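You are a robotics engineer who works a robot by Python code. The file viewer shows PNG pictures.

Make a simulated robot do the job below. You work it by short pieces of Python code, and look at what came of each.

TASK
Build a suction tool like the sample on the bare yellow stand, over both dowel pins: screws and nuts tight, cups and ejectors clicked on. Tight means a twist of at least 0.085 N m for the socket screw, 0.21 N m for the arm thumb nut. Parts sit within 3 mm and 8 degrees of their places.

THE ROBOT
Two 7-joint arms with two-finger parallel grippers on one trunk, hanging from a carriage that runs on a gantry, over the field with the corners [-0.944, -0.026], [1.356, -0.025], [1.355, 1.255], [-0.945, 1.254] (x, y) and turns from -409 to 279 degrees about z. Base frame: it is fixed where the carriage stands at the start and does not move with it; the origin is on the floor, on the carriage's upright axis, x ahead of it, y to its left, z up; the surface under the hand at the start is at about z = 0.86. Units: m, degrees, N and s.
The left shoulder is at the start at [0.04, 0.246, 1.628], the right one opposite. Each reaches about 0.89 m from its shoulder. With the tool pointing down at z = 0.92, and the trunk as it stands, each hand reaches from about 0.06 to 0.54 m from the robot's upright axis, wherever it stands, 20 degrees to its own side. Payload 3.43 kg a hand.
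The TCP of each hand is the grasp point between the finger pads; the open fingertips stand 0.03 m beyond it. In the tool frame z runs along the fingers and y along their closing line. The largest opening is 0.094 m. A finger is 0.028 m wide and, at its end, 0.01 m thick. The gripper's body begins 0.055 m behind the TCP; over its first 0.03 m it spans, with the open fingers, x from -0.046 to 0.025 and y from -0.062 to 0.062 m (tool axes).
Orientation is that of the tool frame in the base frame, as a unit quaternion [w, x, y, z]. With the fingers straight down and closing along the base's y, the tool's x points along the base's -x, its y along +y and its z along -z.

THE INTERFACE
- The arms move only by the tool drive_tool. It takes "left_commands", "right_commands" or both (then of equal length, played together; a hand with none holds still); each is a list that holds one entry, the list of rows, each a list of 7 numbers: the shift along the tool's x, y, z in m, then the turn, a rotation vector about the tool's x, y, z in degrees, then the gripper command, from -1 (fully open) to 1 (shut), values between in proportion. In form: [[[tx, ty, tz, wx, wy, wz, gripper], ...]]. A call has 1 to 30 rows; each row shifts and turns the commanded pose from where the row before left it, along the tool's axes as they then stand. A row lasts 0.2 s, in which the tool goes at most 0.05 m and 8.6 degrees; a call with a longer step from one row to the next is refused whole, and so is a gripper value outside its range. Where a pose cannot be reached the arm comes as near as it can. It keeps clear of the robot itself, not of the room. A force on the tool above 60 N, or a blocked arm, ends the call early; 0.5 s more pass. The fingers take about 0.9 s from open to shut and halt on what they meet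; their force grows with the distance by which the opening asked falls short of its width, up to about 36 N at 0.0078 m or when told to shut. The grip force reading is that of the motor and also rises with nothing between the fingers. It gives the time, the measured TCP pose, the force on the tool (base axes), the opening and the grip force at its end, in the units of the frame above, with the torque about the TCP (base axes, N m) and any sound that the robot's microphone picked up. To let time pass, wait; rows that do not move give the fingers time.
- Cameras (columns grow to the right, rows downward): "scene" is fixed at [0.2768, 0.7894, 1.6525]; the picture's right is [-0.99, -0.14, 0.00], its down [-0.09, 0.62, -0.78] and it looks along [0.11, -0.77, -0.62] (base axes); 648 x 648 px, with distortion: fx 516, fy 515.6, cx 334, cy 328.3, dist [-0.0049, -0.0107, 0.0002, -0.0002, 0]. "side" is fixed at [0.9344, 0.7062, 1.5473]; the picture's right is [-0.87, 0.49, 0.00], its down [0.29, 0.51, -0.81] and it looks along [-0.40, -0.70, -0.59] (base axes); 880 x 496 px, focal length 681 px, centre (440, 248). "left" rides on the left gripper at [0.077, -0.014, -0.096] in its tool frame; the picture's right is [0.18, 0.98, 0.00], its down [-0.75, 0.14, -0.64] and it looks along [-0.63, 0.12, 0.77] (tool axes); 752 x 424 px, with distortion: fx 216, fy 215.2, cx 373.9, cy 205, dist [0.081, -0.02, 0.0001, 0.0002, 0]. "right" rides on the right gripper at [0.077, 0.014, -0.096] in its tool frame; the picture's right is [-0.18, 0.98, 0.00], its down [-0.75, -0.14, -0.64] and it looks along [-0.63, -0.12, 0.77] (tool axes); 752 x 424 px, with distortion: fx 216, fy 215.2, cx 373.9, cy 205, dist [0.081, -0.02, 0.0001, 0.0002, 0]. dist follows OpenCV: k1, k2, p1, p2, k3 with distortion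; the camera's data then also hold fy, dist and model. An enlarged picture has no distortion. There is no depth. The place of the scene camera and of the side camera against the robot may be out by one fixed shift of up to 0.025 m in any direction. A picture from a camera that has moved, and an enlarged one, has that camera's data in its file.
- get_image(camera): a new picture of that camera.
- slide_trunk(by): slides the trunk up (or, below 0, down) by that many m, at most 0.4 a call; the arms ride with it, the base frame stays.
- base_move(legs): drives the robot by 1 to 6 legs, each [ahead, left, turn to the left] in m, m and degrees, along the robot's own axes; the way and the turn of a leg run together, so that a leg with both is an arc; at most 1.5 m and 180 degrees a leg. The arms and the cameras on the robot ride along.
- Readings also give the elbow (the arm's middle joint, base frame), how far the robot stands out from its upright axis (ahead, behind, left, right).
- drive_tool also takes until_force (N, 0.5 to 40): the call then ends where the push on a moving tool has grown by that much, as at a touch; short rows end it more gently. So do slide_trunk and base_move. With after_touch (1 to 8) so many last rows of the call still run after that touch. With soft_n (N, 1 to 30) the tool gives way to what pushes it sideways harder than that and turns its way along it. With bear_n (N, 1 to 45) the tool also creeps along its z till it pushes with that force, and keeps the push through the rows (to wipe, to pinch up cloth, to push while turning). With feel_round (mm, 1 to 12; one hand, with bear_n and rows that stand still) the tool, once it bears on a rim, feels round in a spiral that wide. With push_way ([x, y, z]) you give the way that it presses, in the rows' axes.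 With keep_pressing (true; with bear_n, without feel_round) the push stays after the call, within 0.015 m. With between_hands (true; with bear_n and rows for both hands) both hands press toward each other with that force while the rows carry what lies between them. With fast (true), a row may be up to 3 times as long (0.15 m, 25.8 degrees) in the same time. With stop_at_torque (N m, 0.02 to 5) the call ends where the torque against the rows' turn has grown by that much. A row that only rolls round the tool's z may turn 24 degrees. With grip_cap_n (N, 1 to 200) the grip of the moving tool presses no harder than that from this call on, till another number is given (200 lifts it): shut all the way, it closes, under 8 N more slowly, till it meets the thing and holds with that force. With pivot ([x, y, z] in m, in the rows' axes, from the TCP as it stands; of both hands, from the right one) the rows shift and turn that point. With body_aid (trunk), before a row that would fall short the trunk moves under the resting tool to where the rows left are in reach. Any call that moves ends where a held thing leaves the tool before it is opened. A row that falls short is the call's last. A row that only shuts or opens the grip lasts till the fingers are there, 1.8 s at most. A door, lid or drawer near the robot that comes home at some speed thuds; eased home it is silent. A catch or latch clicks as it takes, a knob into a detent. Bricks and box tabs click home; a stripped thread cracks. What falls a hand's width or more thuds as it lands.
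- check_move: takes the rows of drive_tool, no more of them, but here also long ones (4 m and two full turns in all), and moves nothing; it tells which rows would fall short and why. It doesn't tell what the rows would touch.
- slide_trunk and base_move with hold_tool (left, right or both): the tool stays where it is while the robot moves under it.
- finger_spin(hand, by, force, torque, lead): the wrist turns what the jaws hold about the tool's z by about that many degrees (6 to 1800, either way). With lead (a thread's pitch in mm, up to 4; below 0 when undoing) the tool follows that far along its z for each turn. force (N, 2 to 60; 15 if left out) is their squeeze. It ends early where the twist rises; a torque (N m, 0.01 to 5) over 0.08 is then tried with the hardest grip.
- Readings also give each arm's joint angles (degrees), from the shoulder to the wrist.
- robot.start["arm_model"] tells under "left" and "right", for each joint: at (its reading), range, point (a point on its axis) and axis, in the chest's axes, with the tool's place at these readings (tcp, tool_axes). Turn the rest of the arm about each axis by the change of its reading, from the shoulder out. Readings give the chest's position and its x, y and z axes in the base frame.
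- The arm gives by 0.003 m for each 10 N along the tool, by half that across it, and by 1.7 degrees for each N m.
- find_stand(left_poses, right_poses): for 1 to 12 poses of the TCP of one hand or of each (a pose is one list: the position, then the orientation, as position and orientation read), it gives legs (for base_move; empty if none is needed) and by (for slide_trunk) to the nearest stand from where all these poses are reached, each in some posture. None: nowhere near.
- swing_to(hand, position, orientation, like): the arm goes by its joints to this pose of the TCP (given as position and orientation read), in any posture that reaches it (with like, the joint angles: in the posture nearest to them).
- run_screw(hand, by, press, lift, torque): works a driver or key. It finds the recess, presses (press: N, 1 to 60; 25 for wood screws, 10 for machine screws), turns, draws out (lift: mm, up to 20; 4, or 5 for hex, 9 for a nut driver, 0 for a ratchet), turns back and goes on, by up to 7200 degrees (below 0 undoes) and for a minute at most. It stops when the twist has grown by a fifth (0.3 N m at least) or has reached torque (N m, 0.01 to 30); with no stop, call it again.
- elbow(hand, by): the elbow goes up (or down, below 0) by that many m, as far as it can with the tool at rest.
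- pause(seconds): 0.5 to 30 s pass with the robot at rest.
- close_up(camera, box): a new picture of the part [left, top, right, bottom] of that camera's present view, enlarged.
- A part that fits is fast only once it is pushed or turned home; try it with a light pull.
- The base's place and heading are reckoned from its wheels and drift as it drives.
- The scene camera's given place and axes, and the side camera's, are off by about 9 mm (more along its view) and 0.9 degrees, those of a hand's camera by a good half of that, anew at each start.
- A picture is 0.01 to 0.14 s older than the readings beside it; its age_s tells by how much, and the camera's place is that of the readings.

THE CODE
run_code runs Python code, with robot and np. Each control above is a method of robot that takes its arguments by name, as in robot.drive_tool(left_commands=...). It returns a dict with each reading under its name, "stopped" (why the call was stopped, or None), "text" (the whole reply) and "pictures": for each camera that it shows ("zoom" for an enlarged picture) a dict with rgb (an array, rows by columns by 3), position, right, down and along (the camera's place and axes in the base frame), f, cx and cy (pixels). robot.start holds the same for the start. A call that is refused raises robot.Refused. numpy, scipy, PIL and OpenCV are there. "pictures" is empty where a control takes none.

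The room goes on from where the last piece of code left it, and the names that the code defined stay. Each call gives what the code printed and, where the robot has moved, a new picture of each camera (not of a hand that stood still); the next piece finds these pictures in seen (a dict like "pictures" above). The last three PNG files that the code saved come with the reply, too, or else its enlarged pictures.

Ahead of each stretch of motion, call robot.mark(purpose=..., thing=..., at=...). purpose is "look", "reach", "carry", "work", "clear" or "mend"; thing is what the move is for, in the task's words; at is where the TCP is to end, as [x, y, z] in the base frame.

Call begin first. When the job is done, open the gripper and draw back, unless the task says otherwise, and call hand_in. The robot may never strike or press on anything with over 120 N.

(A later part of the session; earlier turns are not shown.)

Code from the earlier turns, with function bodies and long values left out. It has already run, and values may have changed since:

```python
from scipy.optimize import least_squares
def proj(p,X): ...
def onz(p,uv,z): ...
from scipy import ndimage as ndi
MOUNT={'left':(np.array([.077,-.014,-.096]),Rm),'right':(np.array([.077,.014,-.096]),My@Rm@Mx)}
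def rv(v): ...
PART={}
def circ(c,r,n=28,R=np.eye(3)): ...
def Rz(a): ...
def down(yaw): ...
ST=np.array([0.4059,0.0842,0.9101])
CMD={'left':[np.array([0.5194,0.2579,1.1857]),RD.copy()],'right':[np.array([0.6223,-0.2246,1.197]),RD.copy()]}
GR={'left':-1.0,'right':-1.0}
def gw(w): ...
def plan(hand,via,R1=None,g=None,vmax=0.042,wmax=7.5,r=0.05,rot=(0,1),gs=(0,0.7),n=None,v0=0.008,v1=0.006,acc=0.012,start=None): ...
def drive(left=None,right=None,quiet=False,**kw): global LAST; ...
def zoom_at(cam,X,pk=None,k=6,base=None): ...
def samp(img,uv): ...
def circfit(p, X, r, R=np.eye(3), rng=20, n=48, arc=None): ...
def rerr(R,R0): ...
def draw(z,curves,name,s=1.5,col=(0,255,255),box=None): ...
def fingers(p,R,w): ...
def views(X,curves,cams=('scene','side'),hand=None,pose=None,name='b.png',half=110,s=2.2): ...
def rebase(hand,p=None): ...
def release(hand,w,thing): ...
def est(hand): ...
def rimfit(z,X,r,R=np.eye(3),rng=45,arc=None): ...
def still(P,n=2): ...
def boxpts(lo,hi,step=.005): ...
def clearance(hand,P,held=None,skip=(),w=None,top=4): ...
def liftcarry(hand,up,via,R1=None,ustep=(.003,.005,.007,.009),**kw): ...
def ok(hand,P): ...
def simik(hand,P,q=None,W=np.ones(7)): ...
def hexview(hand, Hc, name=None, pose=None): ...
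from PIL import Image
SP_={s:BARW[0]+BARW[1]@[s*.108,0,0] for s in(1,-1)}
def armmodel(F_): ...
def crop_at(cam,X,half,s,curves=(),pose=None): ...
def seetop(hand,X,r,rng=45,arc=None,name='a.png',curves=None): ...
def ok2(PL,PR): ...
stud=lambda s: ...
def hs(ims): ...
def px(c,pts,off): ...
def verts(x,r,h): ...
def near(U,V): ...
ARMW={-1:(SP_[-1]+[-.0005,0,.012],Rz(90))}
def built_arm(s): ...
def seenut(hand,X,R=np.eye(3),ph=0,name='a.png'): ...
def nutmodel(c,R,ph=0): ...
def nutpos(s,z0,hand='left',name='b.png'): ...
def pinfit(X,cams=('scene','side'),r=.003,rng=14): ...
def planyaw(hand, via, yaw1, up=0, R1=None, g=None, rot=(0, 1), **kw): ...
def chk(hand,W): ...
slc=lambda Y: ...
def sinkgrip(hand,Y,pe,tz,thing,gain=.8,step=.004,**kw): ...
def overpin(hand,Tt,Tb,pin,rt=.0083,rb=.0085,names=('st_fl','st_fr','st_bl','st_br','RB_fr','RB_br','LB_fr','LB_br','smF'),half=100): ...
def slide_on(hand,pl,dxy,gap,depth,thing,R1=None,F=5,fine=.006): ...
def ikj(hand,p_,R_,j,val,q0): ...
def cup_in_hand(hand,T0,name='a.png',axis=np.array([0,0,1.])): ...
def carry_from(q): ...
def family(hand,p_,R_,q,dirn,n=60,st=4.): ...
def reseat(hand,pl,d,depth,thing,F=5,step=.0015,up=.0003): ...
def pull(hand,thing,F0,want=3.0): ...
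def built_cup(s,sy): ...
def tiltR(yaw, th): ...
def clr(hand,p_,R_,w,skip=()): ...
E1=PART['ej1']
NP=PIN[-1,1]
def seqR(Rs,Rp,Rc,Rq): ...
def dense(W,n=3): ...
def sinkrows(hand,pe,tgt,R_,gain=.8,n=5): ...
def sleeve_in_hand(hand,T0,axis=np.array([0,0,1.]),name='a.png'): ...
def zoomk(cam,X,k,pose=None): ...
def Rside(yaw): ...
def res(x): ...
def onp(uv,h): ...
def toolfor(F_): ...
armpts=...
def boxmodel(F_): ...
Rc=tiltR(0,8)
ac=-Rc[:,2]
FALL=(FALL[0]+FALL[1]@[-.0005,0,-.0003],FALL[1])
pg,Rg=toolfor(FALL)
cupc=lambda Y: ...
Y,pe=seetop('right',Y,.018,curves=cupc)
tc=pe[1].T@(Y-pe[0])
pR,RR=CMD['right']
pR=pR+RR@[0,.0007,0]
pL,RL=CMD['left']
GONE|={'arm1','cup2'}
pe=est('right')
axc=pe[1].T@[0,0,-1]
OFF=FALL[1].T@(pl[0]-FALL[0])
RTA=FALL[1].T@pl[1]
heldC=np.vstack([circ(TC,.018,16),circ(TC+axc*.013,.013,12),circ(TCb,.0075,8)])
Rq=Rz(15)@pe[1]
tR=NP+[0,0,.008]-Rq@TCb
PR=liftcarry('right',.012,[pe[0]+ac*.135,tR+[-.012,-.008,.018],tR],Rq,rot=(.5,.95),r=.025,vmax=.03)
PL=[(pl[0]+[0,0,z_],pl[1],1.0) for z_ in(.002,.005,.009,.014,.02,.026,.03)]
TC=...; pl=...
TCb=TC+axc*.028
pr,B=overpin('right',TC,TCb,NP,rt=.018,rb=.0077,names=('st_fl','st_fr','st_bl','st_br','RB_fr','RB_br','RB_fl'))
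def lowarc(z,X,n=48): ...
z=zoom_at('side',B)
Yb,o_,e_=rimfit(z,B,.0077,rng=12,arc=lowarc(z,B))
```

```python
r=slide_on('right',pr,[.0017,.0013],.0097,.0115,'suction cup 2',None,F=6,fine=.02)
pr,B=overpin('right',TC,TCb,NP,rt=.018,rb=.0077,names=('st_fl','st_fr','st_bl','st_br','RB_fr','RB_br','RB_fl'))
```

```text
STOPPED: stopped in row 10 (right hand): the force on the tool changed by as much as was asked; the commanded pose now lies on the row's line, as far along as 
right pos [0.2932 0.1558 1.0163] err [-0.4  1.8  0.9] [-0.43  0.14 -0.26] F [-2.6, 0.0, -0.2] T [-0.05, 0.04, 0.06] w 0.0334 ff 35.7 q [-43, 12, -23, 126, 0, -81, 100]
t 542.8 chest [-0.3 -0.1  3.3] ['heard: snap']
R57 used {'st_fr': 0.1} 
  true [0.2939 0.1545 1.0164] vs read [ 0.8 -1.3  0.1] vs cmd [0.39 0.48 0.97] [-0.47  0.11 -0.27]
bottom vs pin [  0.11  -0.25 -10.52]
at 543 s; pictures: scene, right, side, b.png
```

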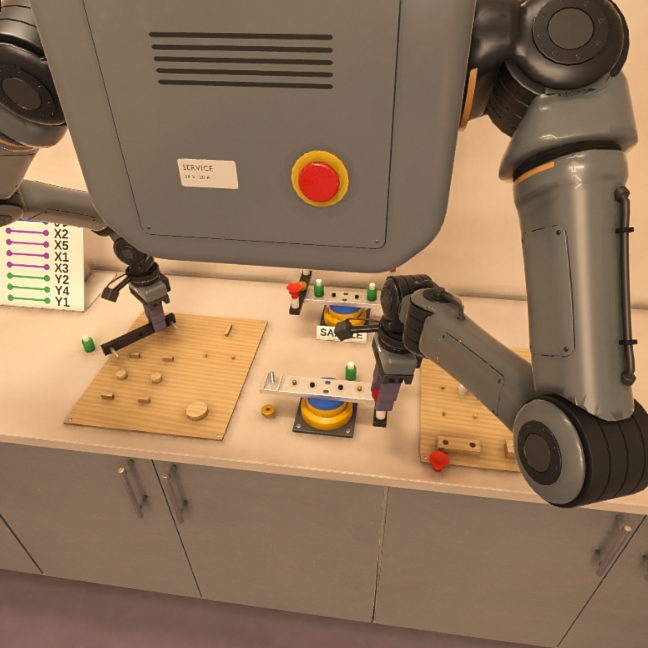

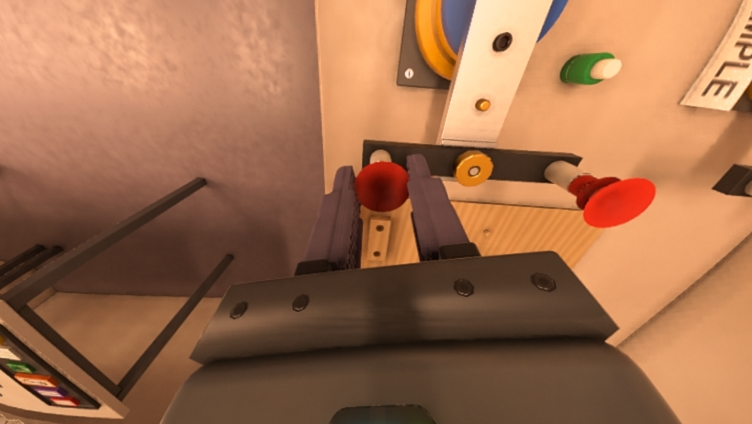

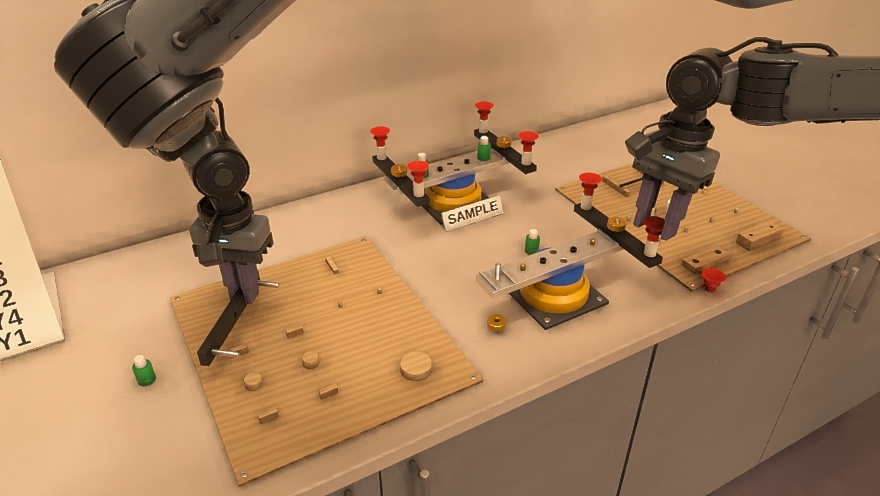

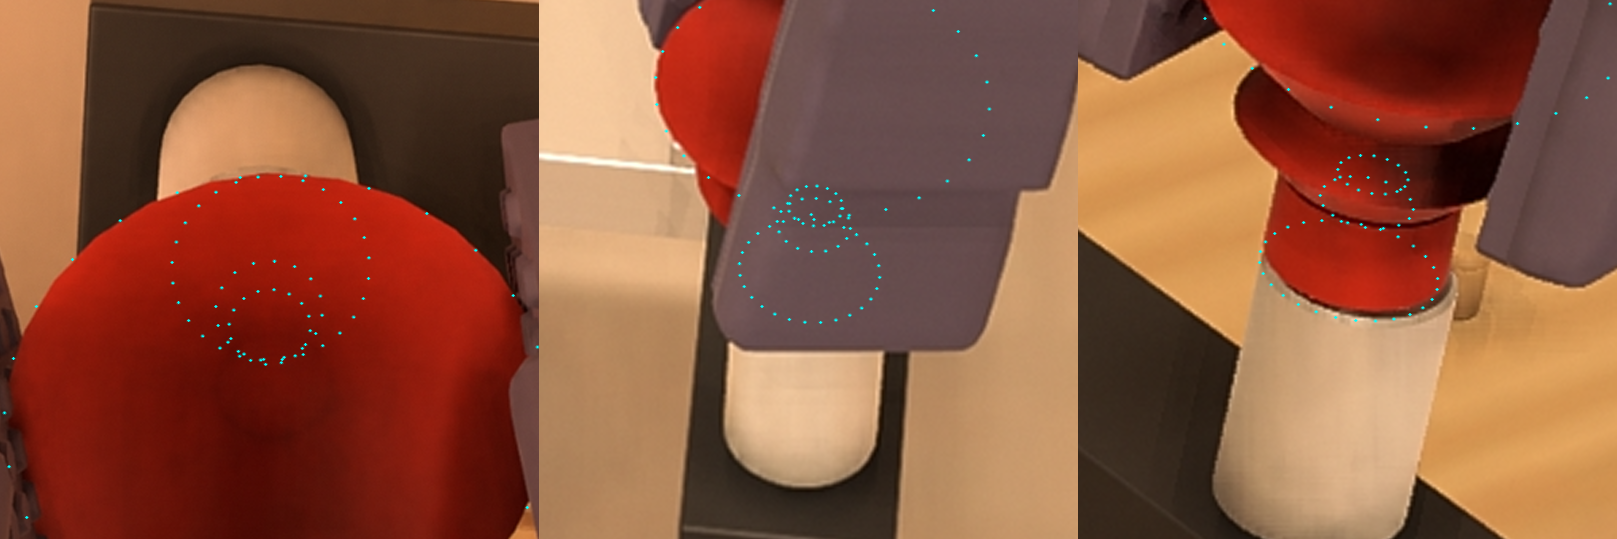

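```python
rebase('right',pr[0]); r=pull('right','suction cup 2',0.0,3.5)
built_cup(-1,1)
p,R=CMD['right']; g0=GR['right']; GR['right']=gw(.048); Re=down(-20)
PR=liftcarry('right',.016,[p+[.04,-.03,.022],E1+[.003,0,.135],E1+[0,0,.024]],Re,g=gw(.034),rot=(0,.55),gs=(.3,.8),r=.03,ustep=(.006,.01))
clearance('right',PR,top=6); print(simik('right',PR)[::3].round())
pl=est('left'); CMD['left']=[pl[0].copy(),pl[1].copy()]
pf,Rf=toolfor((SP_[1]+[0,0,.012],Rz(90))); heldA=(armpts-OFF)@RTA
PL=plan('left',[pl[0]+[0,0,.07],pf+[.08,0,.078],pf+[0,0,.06],pf+[0,0,.036]],Rf,rot=(.08,.85),r=.03,vmax=.03,wmax=6.5)
clearance('left',PL,held=heldA,w=.012,top=6); print(simik('left',PL)[::4].round()); ok2(PL,PR); GR['right']=g0
```

```text
right pos [0.2933 0.1558 1.0163] err [-0.7  1.3 -1.1] [-0.68  0.34 -0.39] F [-5.5, -0.41, -2.03] T [-0.22, 0.08, 0.01] w 0.0334 ff 35.7 q [-43, 12, -24, 126, 0, -81, 100]
t 543.6 chest [-1.1  1.2  2.7] []
asked up 1.05 rose 0.0
13 rows; clearance mm: [('mycup-11', np.float64(3.9), 2), ('ej1', np.float64(5.0), 12), ('mycupb-11', np.float64(10.9), 0), ('mycup-1-1', np.float64(17.1), 12), ('mycupb-1-1', np.float64(22.1), 12), ('apin-11', np.float64(22.5), 0)]
[[-43.  10. -22. 127.  -1. -82.  99.]
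 [-32.  17. -35. 126.   5. -88. 116.]
 [-13.  12. -41. 115.  11. -96. 135.]
 [ -5.   4. -38.  97.  12. -90. 136.]
 [ -5.   1. -35.  85.  11. -80. 135.]]
20 rows; clearance mm: [('stud1', np.float64(9.0), 19), ('mybar', np.float64(19.3), 19), ('chockA', np.float64(26.5), 0), ('chockB', np.float64(31.7), 0), ('LB', np.float64(36.3), 0), ('peg1', np.float64(38.9), 19)]
[[ 24.  52. -51.  75. -59. -27.  52.]
 [ 22.  56. -44.  80. -71.  -9.  62.]
 [ 14.  54. -38.  79. -72.  12.  66.]
 [  6.  48. -35.  75. -72.  30.  66.]
 [  6.  36. -40.  60. -75.  50.  61.]]
20 every row is in reach
at 544 s; pictures: scene, side
```

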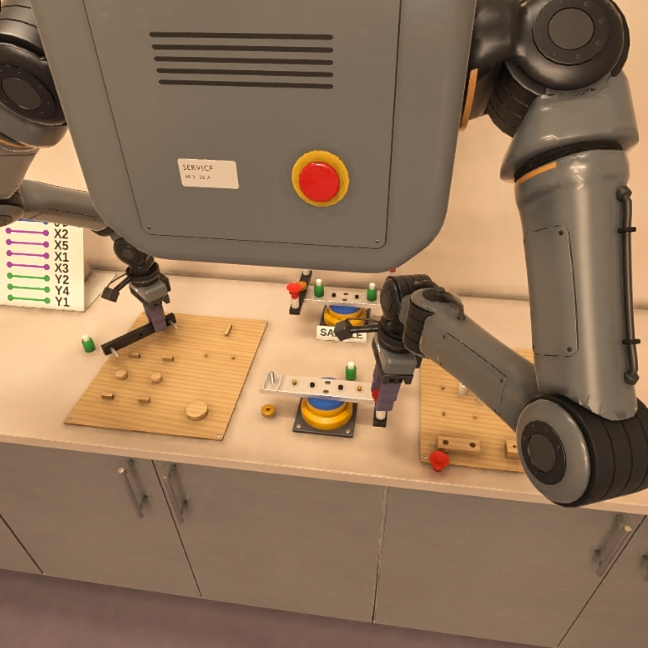

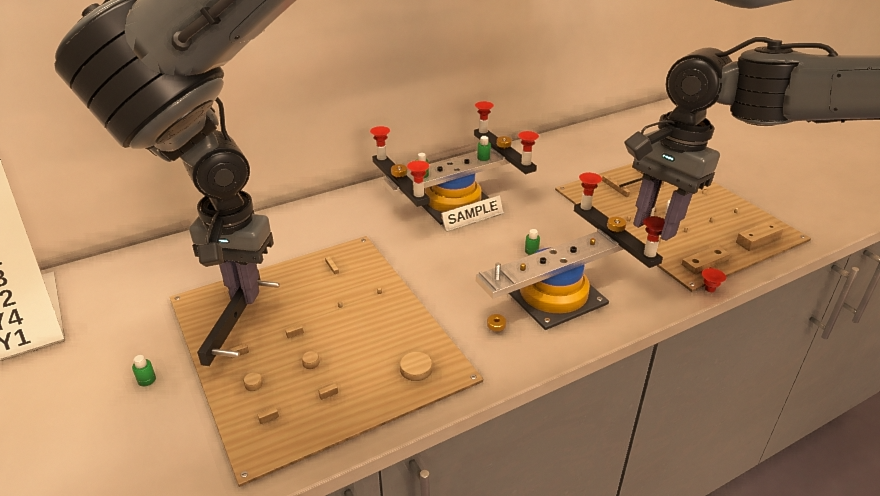

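```python
rebase('right'); release('right',.048,'suction cup 2'); rebase('right'); p,R=CMD['right']
PR=liftcarry('right',.022,[p+[.04,-.03,.028],E1+[.003,0,.14],E1+[0,0,.024]],Re,g=gw(.034),rot=(0,.55),gs=(.3,.8),r=.03,ustep=(.006,.008,.008))
c=clearance('right',PR)
if ok2(PL,PR):
    robot.mark(purpose='carry',thing='second black arm (left hand); right hand to the first ejector',at=[round(float(x),4) for x in PL[-1][0]])
    r=drive(left=still(PL,1),right=PR)
    pl=est('left'); HA=(pl[0]-pl[1]@RTA.T@OFF,pl[1]@RTA.T); print('hole vs stud',((HA[0]-SP_[1])*1000).round(2),rerr(HA[1],Rz(90)))
    Image.fromarray(hs([draw(zoom_at('side',HA[0]),armmodel(HA)+stud(1),None,s=1.3),draw(zoom_at('scene',HA[0]),armmodel(HA)+stud(1),None,s=1)])).save('b.png')
```

```text
right pos [0.2936 0.156  1.0171] err [0.3 0.2 0.8] [-0.68  0.34 -0.39] F [-0.93, -0.28, 0.01] T [0.01, -0.03, 0.03] w 0.0481 ff 0.0 q [-42, 12, -24, 126, 0, -81, 100]
t 544.8 chest [-0.6  1.2  2.7] []
14 rows; clearance mm: [('mycup-11', np.float64(4.6), 0), ('ej1', np.float64(5.0), 13), ('mycupb-11', np.float64(9.7), 0), ('mycup-1-1', np.float64(17.1), 13)]
20 every row is in reach
left pos [0.539  0.0383 0.9739] err [ 1.4  0.2 -1.2] [ 0.03 -0.05  0.11] F [-0.2, -0.2, -1.7] T [-0.04, -0.01, 0.0] w 0.0116 ff 35.9 q [11, 30, -51, 52, -68, 54, 60]
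right pos [ 0.3705 -0.0303  0.9234] err [ 0.9 -4.3 -1.2] [-0.07  0.25 -0.2 ] F [-0.6, 0.4, -0.5] T [-0.02, 0.0, 0.04] w 0.0339 ff 0.1 q [-5, 1, -35, 85, 12, -80, 133]
t 549.2 chest [-0.6  1.1  2.9] []
hole vs stud [ 1.68  0.92 47.29] [ 0.01 -0.15 -0.12]
at 549 s; pictures: scene, right, left, side, b.png
```

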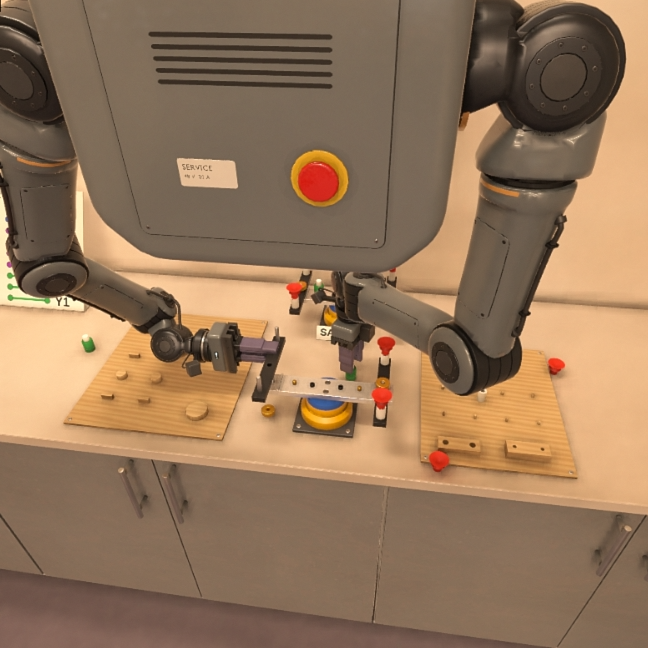

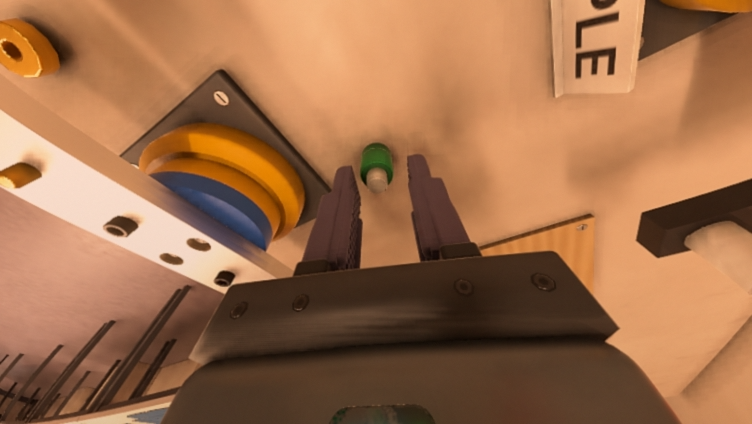

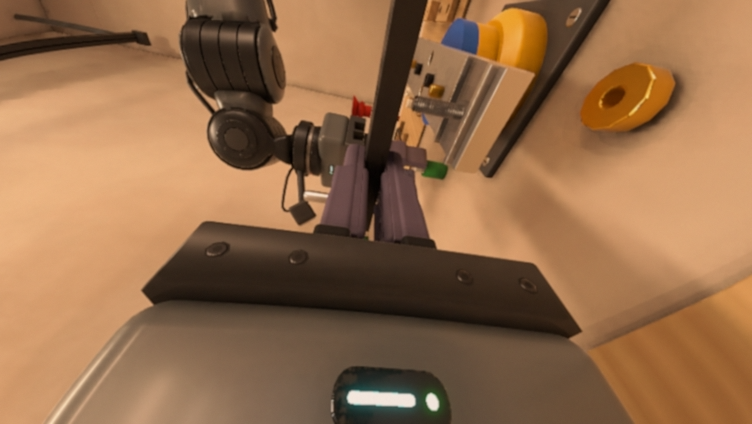

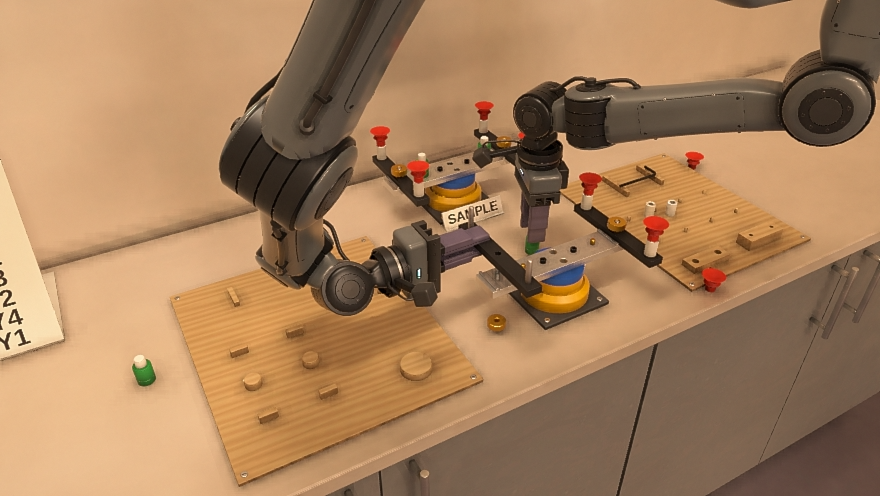

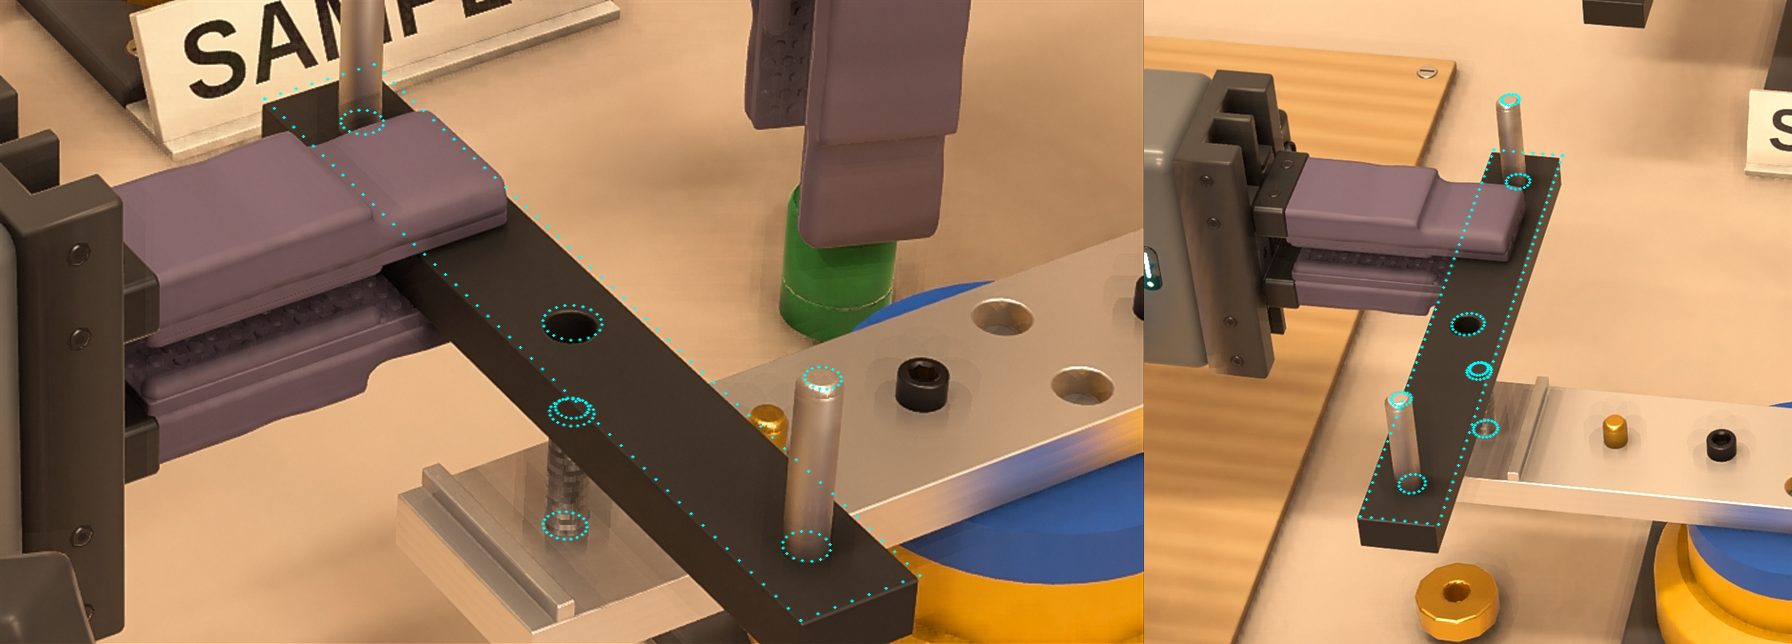

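```python
AMOD={'h':(0,0,0),'pn':(.072,0,.036),'pf':(-.072,0,.036)}; ARAD={'h':.0047,'pn':.003,'pf':.003}
def armfit(W0,rng=10,keys=('h','pn','pf')):
    obs=[];ims=[]
    for c in('scene','side'):
        for k in keys:
            m=np.array(AMOD[k]); X=W0[0]+W0[1]@m; z=zoom_at(c,X); uv,o_,e_=circfit(z,X,ARAD[k],W0[1],rng); good=o_>.6 and e_<1.5
            if good: obs.append((z,m,uv))
            t=draw(z,[circ(onz(z,uv,X[2]),ARAD[k],16)],None,s=4,box=(uv[0]-32,uv[1]-30,uv[0]+32,uv[1]+40),col=(0,255,255) if good else (255,0,0)); ims.append(t[:275,:252])
    res=lambda x:np.concatenate([(proj(z,W0[0]+x[:3]+rv(x[3:])@W0[1]@m)-uv)/.5 for z,m,uv in obs]+[x[:3]/[.003,.003,.001],x[3:]/[.006,.006,.02]])
    s=least_squares(res,np.zeros(6),x_scale=.001,loss='soft_l1'); W=(W0[0]+s.x[:3],rv(s.x[3:])@W0[1]); print('res',s.fun[:-6].round(1)); Image.fromarray(hs(ims)).save('a.png'); return W
HW=armfit(HA); print('hole vs stud',((HW[0]-SP_[1])*1000).round(2),rerr(HW[1],Rz(90)))
X=SP_[1]+[0,0,.027]; z=zoom_at('left',X,pl); draw(z,stud(1)+armmodel(HA),'b.png',s=1.4);
```

```text
res [ 1.   0.2 -0.5  0.  -0.3 -0.7 -0.8  0.5  0.3 -0.3  0.4  0.1]
hole vs stud [ 2.49  1.36 46.67] [ 0.07 -0.07 -0.01]
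at 549 s; pictures: a.png, b.png
```

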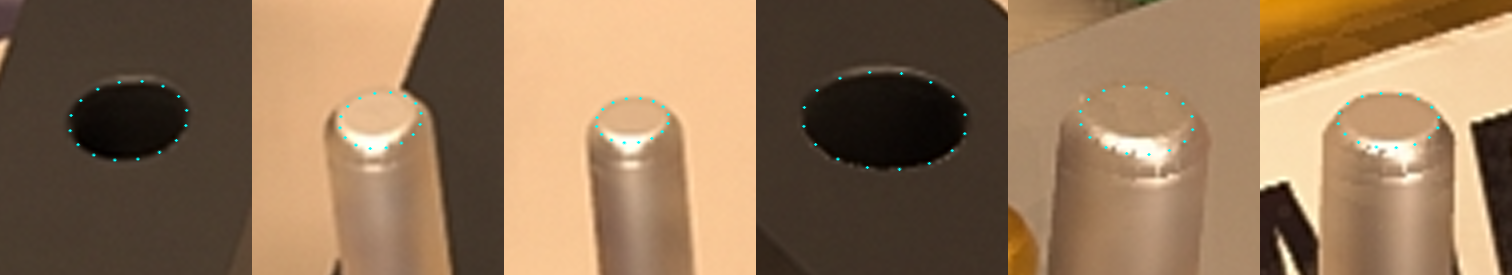

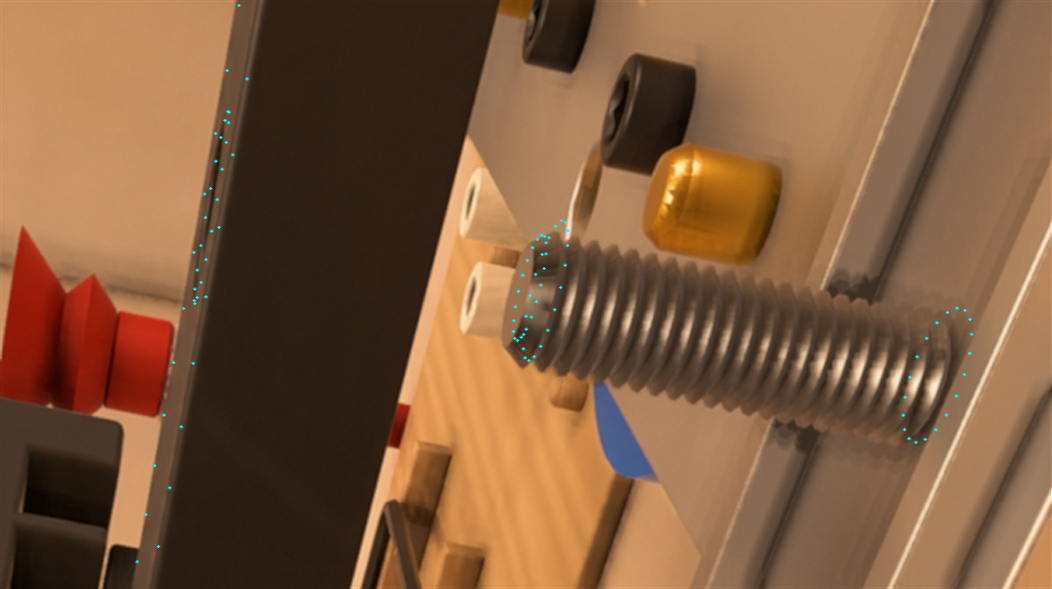

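```python
r=slide_on('left',pl,[-.0021,-.0011],.0077,.028,'second black arm',None,F=5)
pl=est('left'); HA=(pl[0]-pl[1]@RTA.T@OFF+[.0008,.0004,-.0006],pl[1]@RTA.T); print('hole vs stud',((HA[0]-SP_[1])*1000).round(2),rerr(HA[1],Rz(90)))
HW=armfit(HA,keys=('pn','pf')); print('fixed cams',((HW[0]-SP_[1])*1000).round(2),rerr(HW[1],Rz(90)))
Image.fromarray(hs([draw(zoom_at('side',HA[0]),armmodel(HW)+stud(1),None,s=1.3),draw(zoom_at('scene',HA[0]),armmodel(HW)+stud(1),None,s=1)])).save('b.png')
```

```text
left pos [0.5366 0.0377 0.9413] err [-0.5 -0.1  2.6] [ 0.14  0.06 -0.11] F [-0.3, 0.1, -0.5] T [-0.01, -0.01, -0.03] w 0.0116 ff 35.6 q [20, 25, -70, 36, -62, 69, 59]
t 552.1 chest [0.3 0.2 2.6] []
hole vs stud [ 0.18 -0.67 13.54] [ 0.1   0.07 -0.21]
res [-0.1  0.5  0.  -0.2 -0.  -0.3 -0.  -0. ]
fixed cams [ 0.56  0.32 12.25] [0.2  0.08 0.01]
at 552 s; pictures: scene, left, side, a.png, b.png
```

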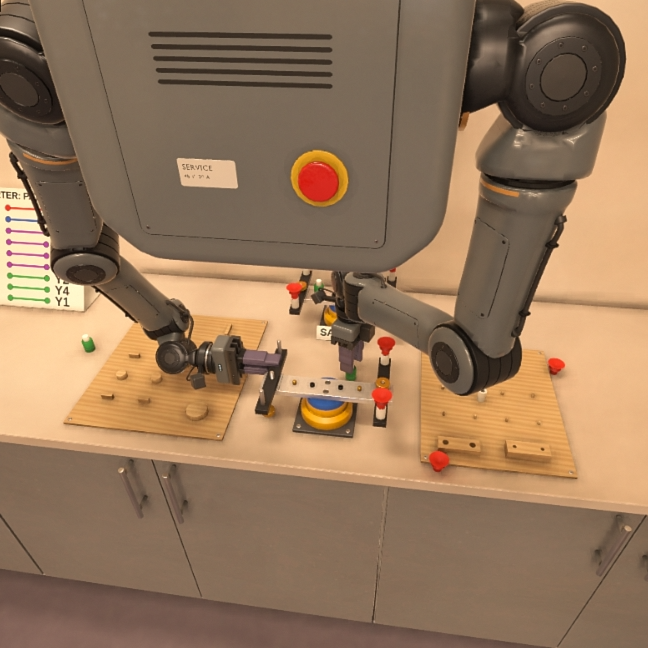

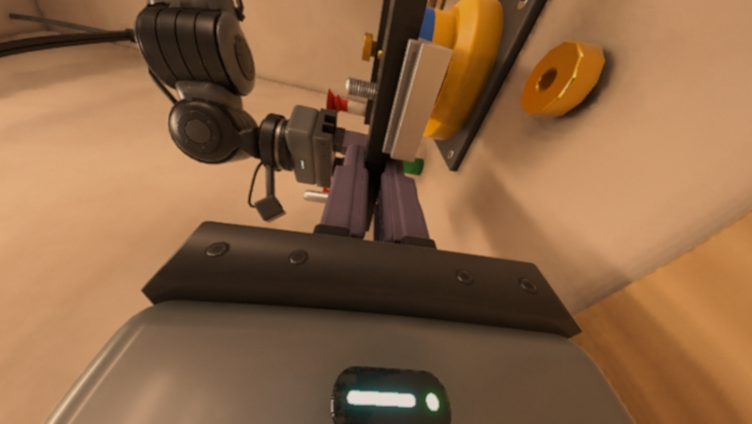

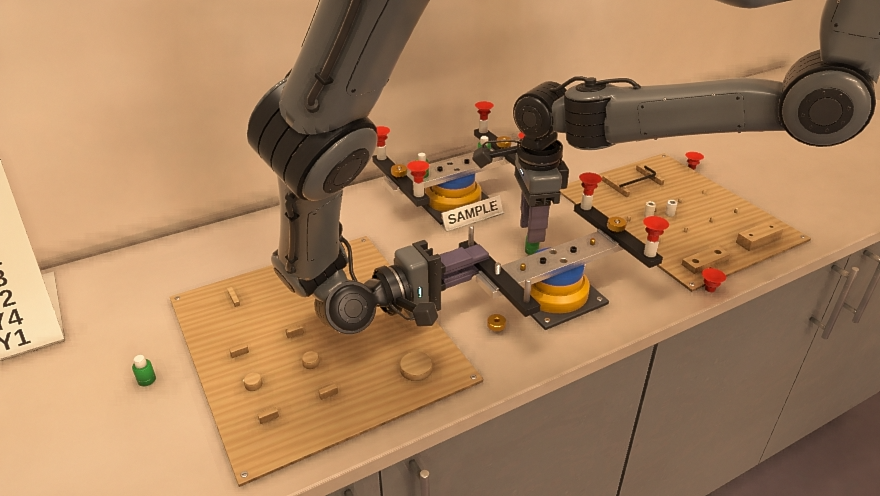

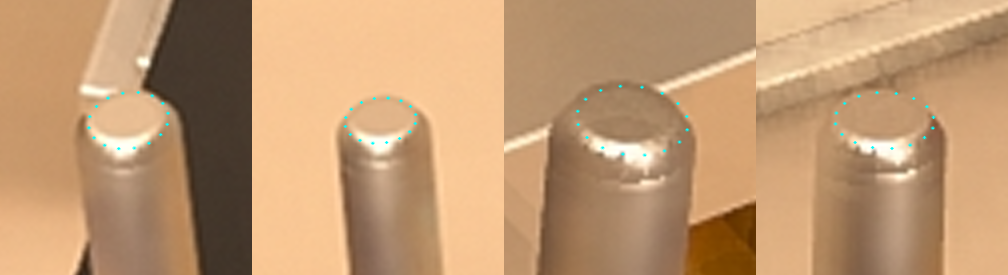

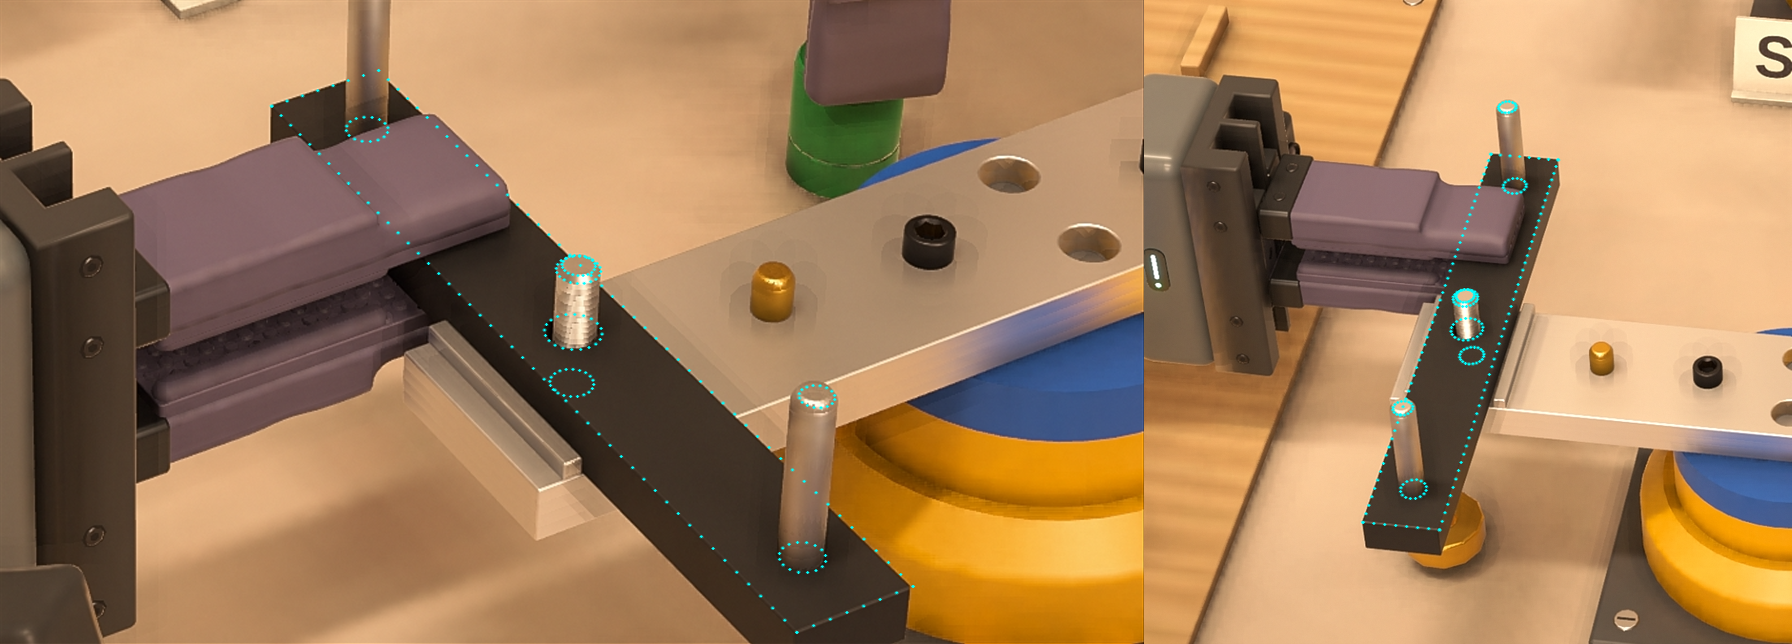

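```python
ARMW[1]=(SP_[1]+[.0005,.0003,.012],Rz(90)); built_arm(1)
X=PART['nut1']; z=zoom_at('side',X); img=ndi.gaussian_filter(z['rgb'].astype(float),(.7,.7,0))
def nutscore(z,img,c,ph):
    a=ph+np.arange(13)*np.pi/6; V=np.stack([np.cos(a),np.sin(a),0*a],1); o=np.array(z['position'])-c; ao=np.arctan2(o[1],o[0]); s=0
    for i in range(12):
        m=(a[i]+a[i+1])/2; front=np.cos(m-ao); E=V[i]+(V[i+1]-V[i])*np.linspace(.08,.92,7)[:,None]; n=np.array([np.cos(m),np.sin(m),0])
        if abs(front)<.25: continue
        P_=c+E*.014+[0,0,-.009 if front>0 else -.0006]
        s+=np.sqrt(np.linalg.norm(samp(img,proj(z,P_+n*.00025))-samp(img,proj(z,P_-n*.00025)),axis=-1)).mean()
    return s
G_=[(nutscore(z,img,X+[dx,dy,0],np.radians(ph)),dx,dy,ph) for dx in np.arange(-.0012,.0013,.0003) for dy in np.arange(-.0012,.0013,.0003) for ph in np.arange(0,30,1.5)]
b=max(G_); print(b); N1=X+[b[1],b[2],0]; ph1=np.radians(b[3])
uv=proj(z,X); t1=draw(z,nutmodel(N1,np.eye(3),ph1),None,s=4,box=(uv[0]-80,uv[1]-60,uv[0]+80,uv[1]+90))
Image.fromarray(t1).save('a.png')
print('flat normals',(b[3]+15)%30)
```

```text
(np.float64(65.91253393856665), np.float64(0.0002999999999999997), np.float64(0.0002999999999999997), np.float64(13.5))
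flat normals 28.5
at 552 s; pictures: a.png
```

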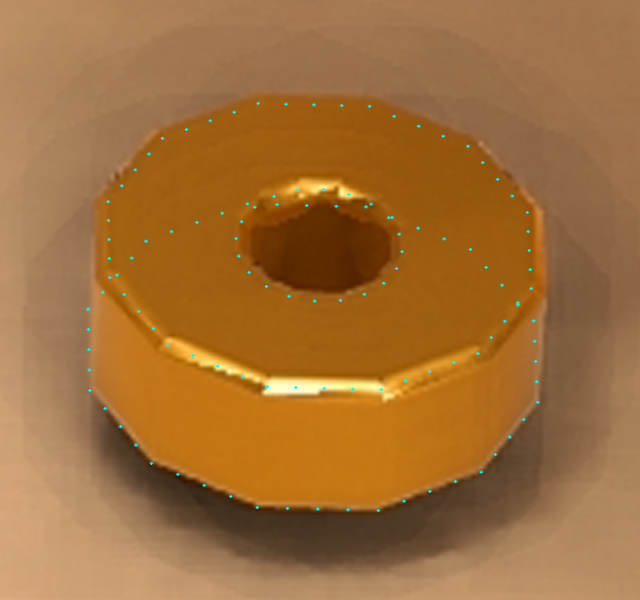

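```python
NM=N1-[0,0,.0047]
def nutgrasp(yaw,th,zlow=.0022,frac=.5):
    R_=tiltR(yaw,th); sx=np.sign(-R_[2,0]); c,s=np.cos(np.radians(abs(th))),np.sin(np.radians(abs(th))); room=NM[2]-(ST[2]-.05)-zlow
    a=room/(c+s); t=np.array([sx*(.014-a),0,.030-a]); return NM-R_@t,R_,t
for yaw,th in((-1.5,-40),(-1.5,-45),(-1.5,-50),(178.5,42),(178.5,46)):
    p_,R_,t=nutgrasp(yaw,th); print(yaw,th,(t*1000).round(1),clr('left',p_,R_,.036,('nut1','table')))
pl=est('left'); CMD['left']=[pl[0].copy(),pl[1].copy()]; p,R=CMD['left']; g0=GR['left']; GR['left']=gw(.024)
def back(hand,d,steps):
    p,R=CMD[hand]; return [(p+np.array(d)*s,R,GR[hand]) for s in steps]
for yaw,th in((-1.5,-45),(178.5,45)):
    pn_,Rn_,t=nutgrasp(yaw,th); an=-Rn_[:,2]
    P0=back('left',[1,0,0],[.004,.011,.02,.03])
    P=P0+plan('left',[p+[.055,.02,.012],pn_+an*.06,pn_+an*.02],Rn_,g=gw(.036),start=(P0[-1][0],R),rot=(0,.85),r=.03,v0=.01)
    clearance('left',P,top=5); Q=simik('left',P); print(Q[::5].round(),Q[-1].round()); ok('left',P)
GR['left']=g0
ejc=lambda Y:[circ(Y-[0,0,.012],.012),circ(Y-[0,0,.04],.012)]
Y,pe=seetop('right',E1,.0065,rng=45,curves=ejc)
```

```text
-1.5 -40 [ 8.4  0.  24.4] [(np.float64(2.2), 'mybar'), (np.float64(5.6), 'round'), (np.float64(15.3), 'myarm1')]
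-1.5 -45 [ 8.5  0.  24.5] [(np.float64(-5.0), 'round'), (np.float64(4.3), 'mybar'), (np.float64(4.7), 'LB')]
-1.5 -50 [ 8.4  0.  24.4] [(np.float64(-3.6), 'round'), (np.float64(-0.4), 'LB'), (np.float64(8.5), 'mybar')]
178.5 42 [-8.5  0.  24.5] [(np.float64(2.6), 'mybar'), (np.float64(17.2), 'myarm1'), (np.float64(23.8), 'stud1')]
178.5 46 [-8.5  0.  24.5] [(np.float64(5.1), 'mybar'), (np.float64(20.4), 'myarm1'), (np.float64(26.7), 'stud1')]
19 rows; clearance mm: [('myarm1', np.float64(3.9), 0), ('mybar', np.float64(4.5), 18), ('round', np.float64(7.2), 18), ('apin1-1', np.float64(7.4), 1), ('nut1', np.float64(9.0), 18)]
[[ 20.  25. -70.  36. -62.  69.  59.]
 [ 20.  33. -70.  46. -61.  62.  50.]
 [ 13.  45. -63.  73. -50.  36.  35.]
 [  8.  51. -67.  91. -33.  11.  14.]] [  7.  48. -69.  91. -26.   3.   4.]
19 every row is in reach
19 rows; clearance mm: [('mybar', np.float64(-0.1), 15), ('myarm1', np.float64(3.9), 0), ('apin1-1', np.float64(7.4), 1), ('nut1', np.float64(9.0), 18), ('LB', np.float64(12.9), 4)]
[[ 20.  25. -70.  36. -62.  69.  59.]
 [  8.  30. -43.  45. -73.  48.  65.]
 [-18.  29. -12.  76. -65.  15. 109.]
 [-23.  25.  -9.  88. -63. -10. 145.]] [-20.  22. -11.  85. -63. -19. 155.]
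19 every row is in reach
top vs model [ 0.04 -0.24  0.  ] vs tcp [  0.2    3.83 -23.77] 0.9 1.49 | est-cmd [-0.16 -4.06 -0.23] [ 0.13  0.15 -0.2 ]
at 552 s; pictures: scene, side, a.png
```

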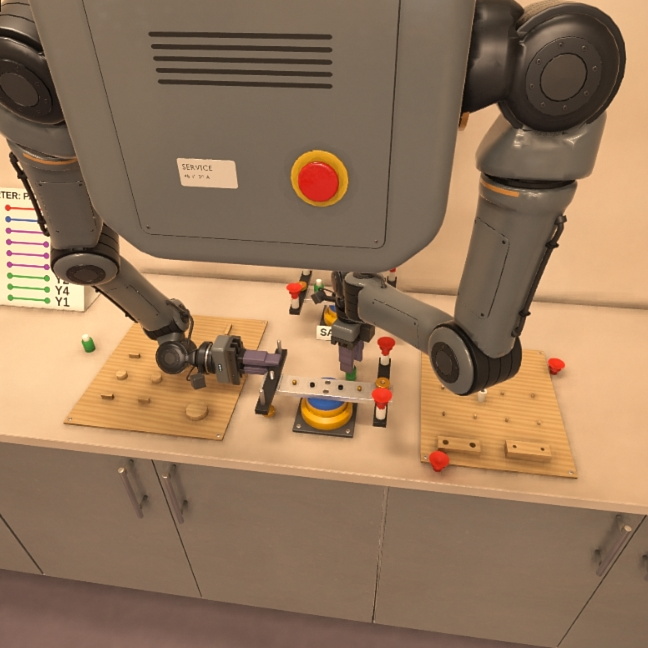

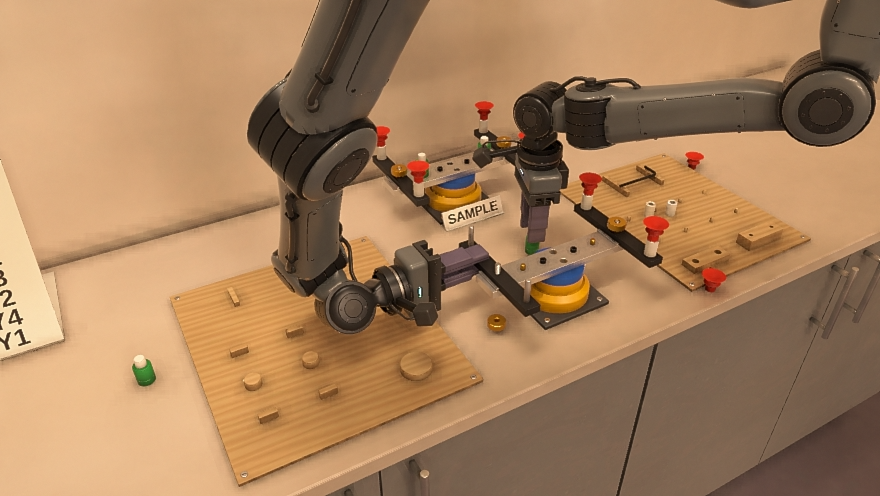

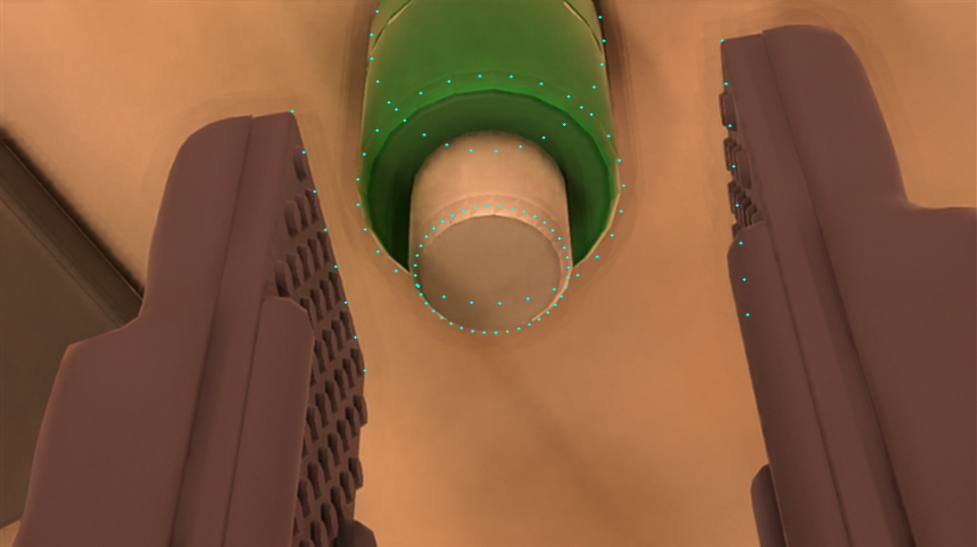

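```python
GR['left']=gw(.024)
pn_,Rn_,tN=nutgrasp(178.5,49); an=-Rn_[:,2]; print(clr('left',pn_,Rn_,.036,('nut1','table')))
P0=back('left',[1,0,0],[.004,.011,.02,.03])
PL=P0+plan('left',[p+[.07,.02,.012],pn_+an*.06+[.018,0,-.003],pn_+an*.02+[.001,0,0]],Rn_,g=gw(.036),start=(P0[-1][0],R),rot=(0,.8),r=.03,v0=.01)
clearance('left',PL,top=5); Q=simik('left',PL+[(pn_,Rn_,1)]); print(Q[-1].round())
sv=CMD['left']
heldN=(np.vstack([circ([0,0,.0047],.014,12),circ([0,0,-.005],.014,12),circ([0,0,-.0103],.008,8)]))@Rn_+tN
for ypl in(178.5,150,125):
    CMD['left']=[pn_,Rn_]; GR['left']=1; GONE.add('nut1')
    Rpl=tiltR(ypl,49); tg=SP_[1]+[0,0,.027+.008+.0103]-Rpl@tN
    P2=liftcarry('left',.006,[pn_+[.04,0,.02],pn_+[.045,-.005,.10],tg+[.02,0,.016],tg],Rpl,rot=(.3,.9),r=.02,ustep=(.002,.004),vmax=.03)
    clearance('left',P2,held=heldN,w=.027); Q2=simik('left',P2+[(tg-[0,0,.018],Rpl,1)],Q[-1])
    C_=SP_[1]+[0,0,.0275]; P3=[(C_-tiltR(ypl,49*(1-a))@(tN*(1-a)+np.array([0,0,.027])*a),tiltR(ypl,49*(1-a)),0) for a in np.linspace(0,1,9)[1:]]; Q3=simik('left',P3,Q2[-1])
    Q4=simik('left',[(P3[-1][0],down(ypl-20*i),0) for i in range(1,16)],Q3[-1])
    print(ypl,'max q7',Q2[:,6].max().round(),Q2[-1].round(),Q3[3].round(),Q3[-1].round(),'\n',Q4[2::4].round())
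CMD['left']=sv; GR['left']=g0; GONE.discard('nut1')
```

```text
[(np.float64(7.6), 'mybar'), (np.float64(22.7), 'myarm1'), (np.float64(27.8), 'LB')]
19 rows; clearance mm: [('myarm1', np.float64(3.9), 0), ('apin1-1', np.float64(7.4), 1), ('mybar', np.float64(8.0), 1), ('nut1', np.float64(9.4), 18), ('LB', np.float64(12.4), 4)]
[-17.  21. -13.  78. -63. -14. 151.]
10 rows; clearance mm: [('table', np.float64(0.7), 0), ('mybar', np.float64(3.2), 1), ('stud1', np.float64(8.9), 9), ('myarm1', np.float64(18.4), 1)]
178.5 max q7 173.0 [-20.  24. -10.  99. -70. -19. 169.] [-19.  22. -18. 110. -67. -50. 181.] [-15.   9. -22. 107. -83. -88. 195.] 
 [[ -13.    3.  -18.  103. -105.  -91.  152.]
 [ -13.    3.  -18.  103. -106.  -91.   72.]
 [ -13.    3.  -18.  103. -106.  -91.   -8.]
 [ -13.    3.  -18.  103. -106.  -91.  -88.]]
10 rows; clearance mm: [('table', np.float64(0.7), 0), ('mybar', np.float64(3.2), 1), ('stud1', np.float64(8.9), 9), ('myarm1', np.float64(17.8), 5)]
150 max q7 167.0 [  0.  25. -24.  85. -88. -18. 162.] [ -2.  26. -31. 102. -84. -44. 177.] [  2.  20. -44. 105. -96. -74. 201.] 
 [[  9.  25. -54. 106. -90. -68. 146.]
 [ 20.  29. -69. 107. -84. -61.  72.]
 [ 31.  30. -83. 108. -77. -55.  -2.]
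 [ 43.  29. -98. 109. -70. -48. -76.]]
13 rows; clearance mm: [('table', np.float64(0.7), 0), ('mybar', np.float64(3.2), 1), ('stud1', np.float64(8.9), 12), ('myarm1', np.float64(16.8), 5)]
125 max q7 161.0 [  16.   20.  -37.   71. -101.  -21.  153.] [ 10.  24. -41.  95. -94. -42. 167.] [  8.  24. -52. 105. -91. -69. 180.] 
 [[  16.   28.  -63.  106.  -86.  -64.  124.]
 [  27.   30.  -78.  107.  -80.  -57.   50.]
 [  38.   30.  -92.  108.  -73.  -51.  -24.]
 [  50.   28. -107.  109.  -66.  -45.  -97.]]
at 552 s; pictures: none, as the robot has not moved
```

```python
m0,Rm_=MOUNT['left']; print(m0,Rm_.round(2))
def campts(hand,h=.016,back_=.032,front=.002,edges=False):
    m0,Rm_=MOUNT[hand]; B_=boxpts((-h,-h,-back_),(h,h,front),.004)
    if edges: B_=B_[(np.isclose(abs(B_[:,0]),h)*1+np.isclose(abs(B_[:,1]),h)*1+(np.isclose(B_[:,2],-back_)|np.isclose(B_[:,2],front))*1)>=2]
    return m0+B_@Rm_.T
Xc=pl[0]+campts('left',edges=True)@pl[1].T
views(Xc.mean(0),[Xc],half=170,s=2)
```

```text
[ 0.077 -0.014 -0.096] [[ 0.18 -0.75 -0.63]
 [ 0.98  0.14  0.12]
 [ 0.   -0.64  0.77]]
at 552 s; pictures: b.png
```

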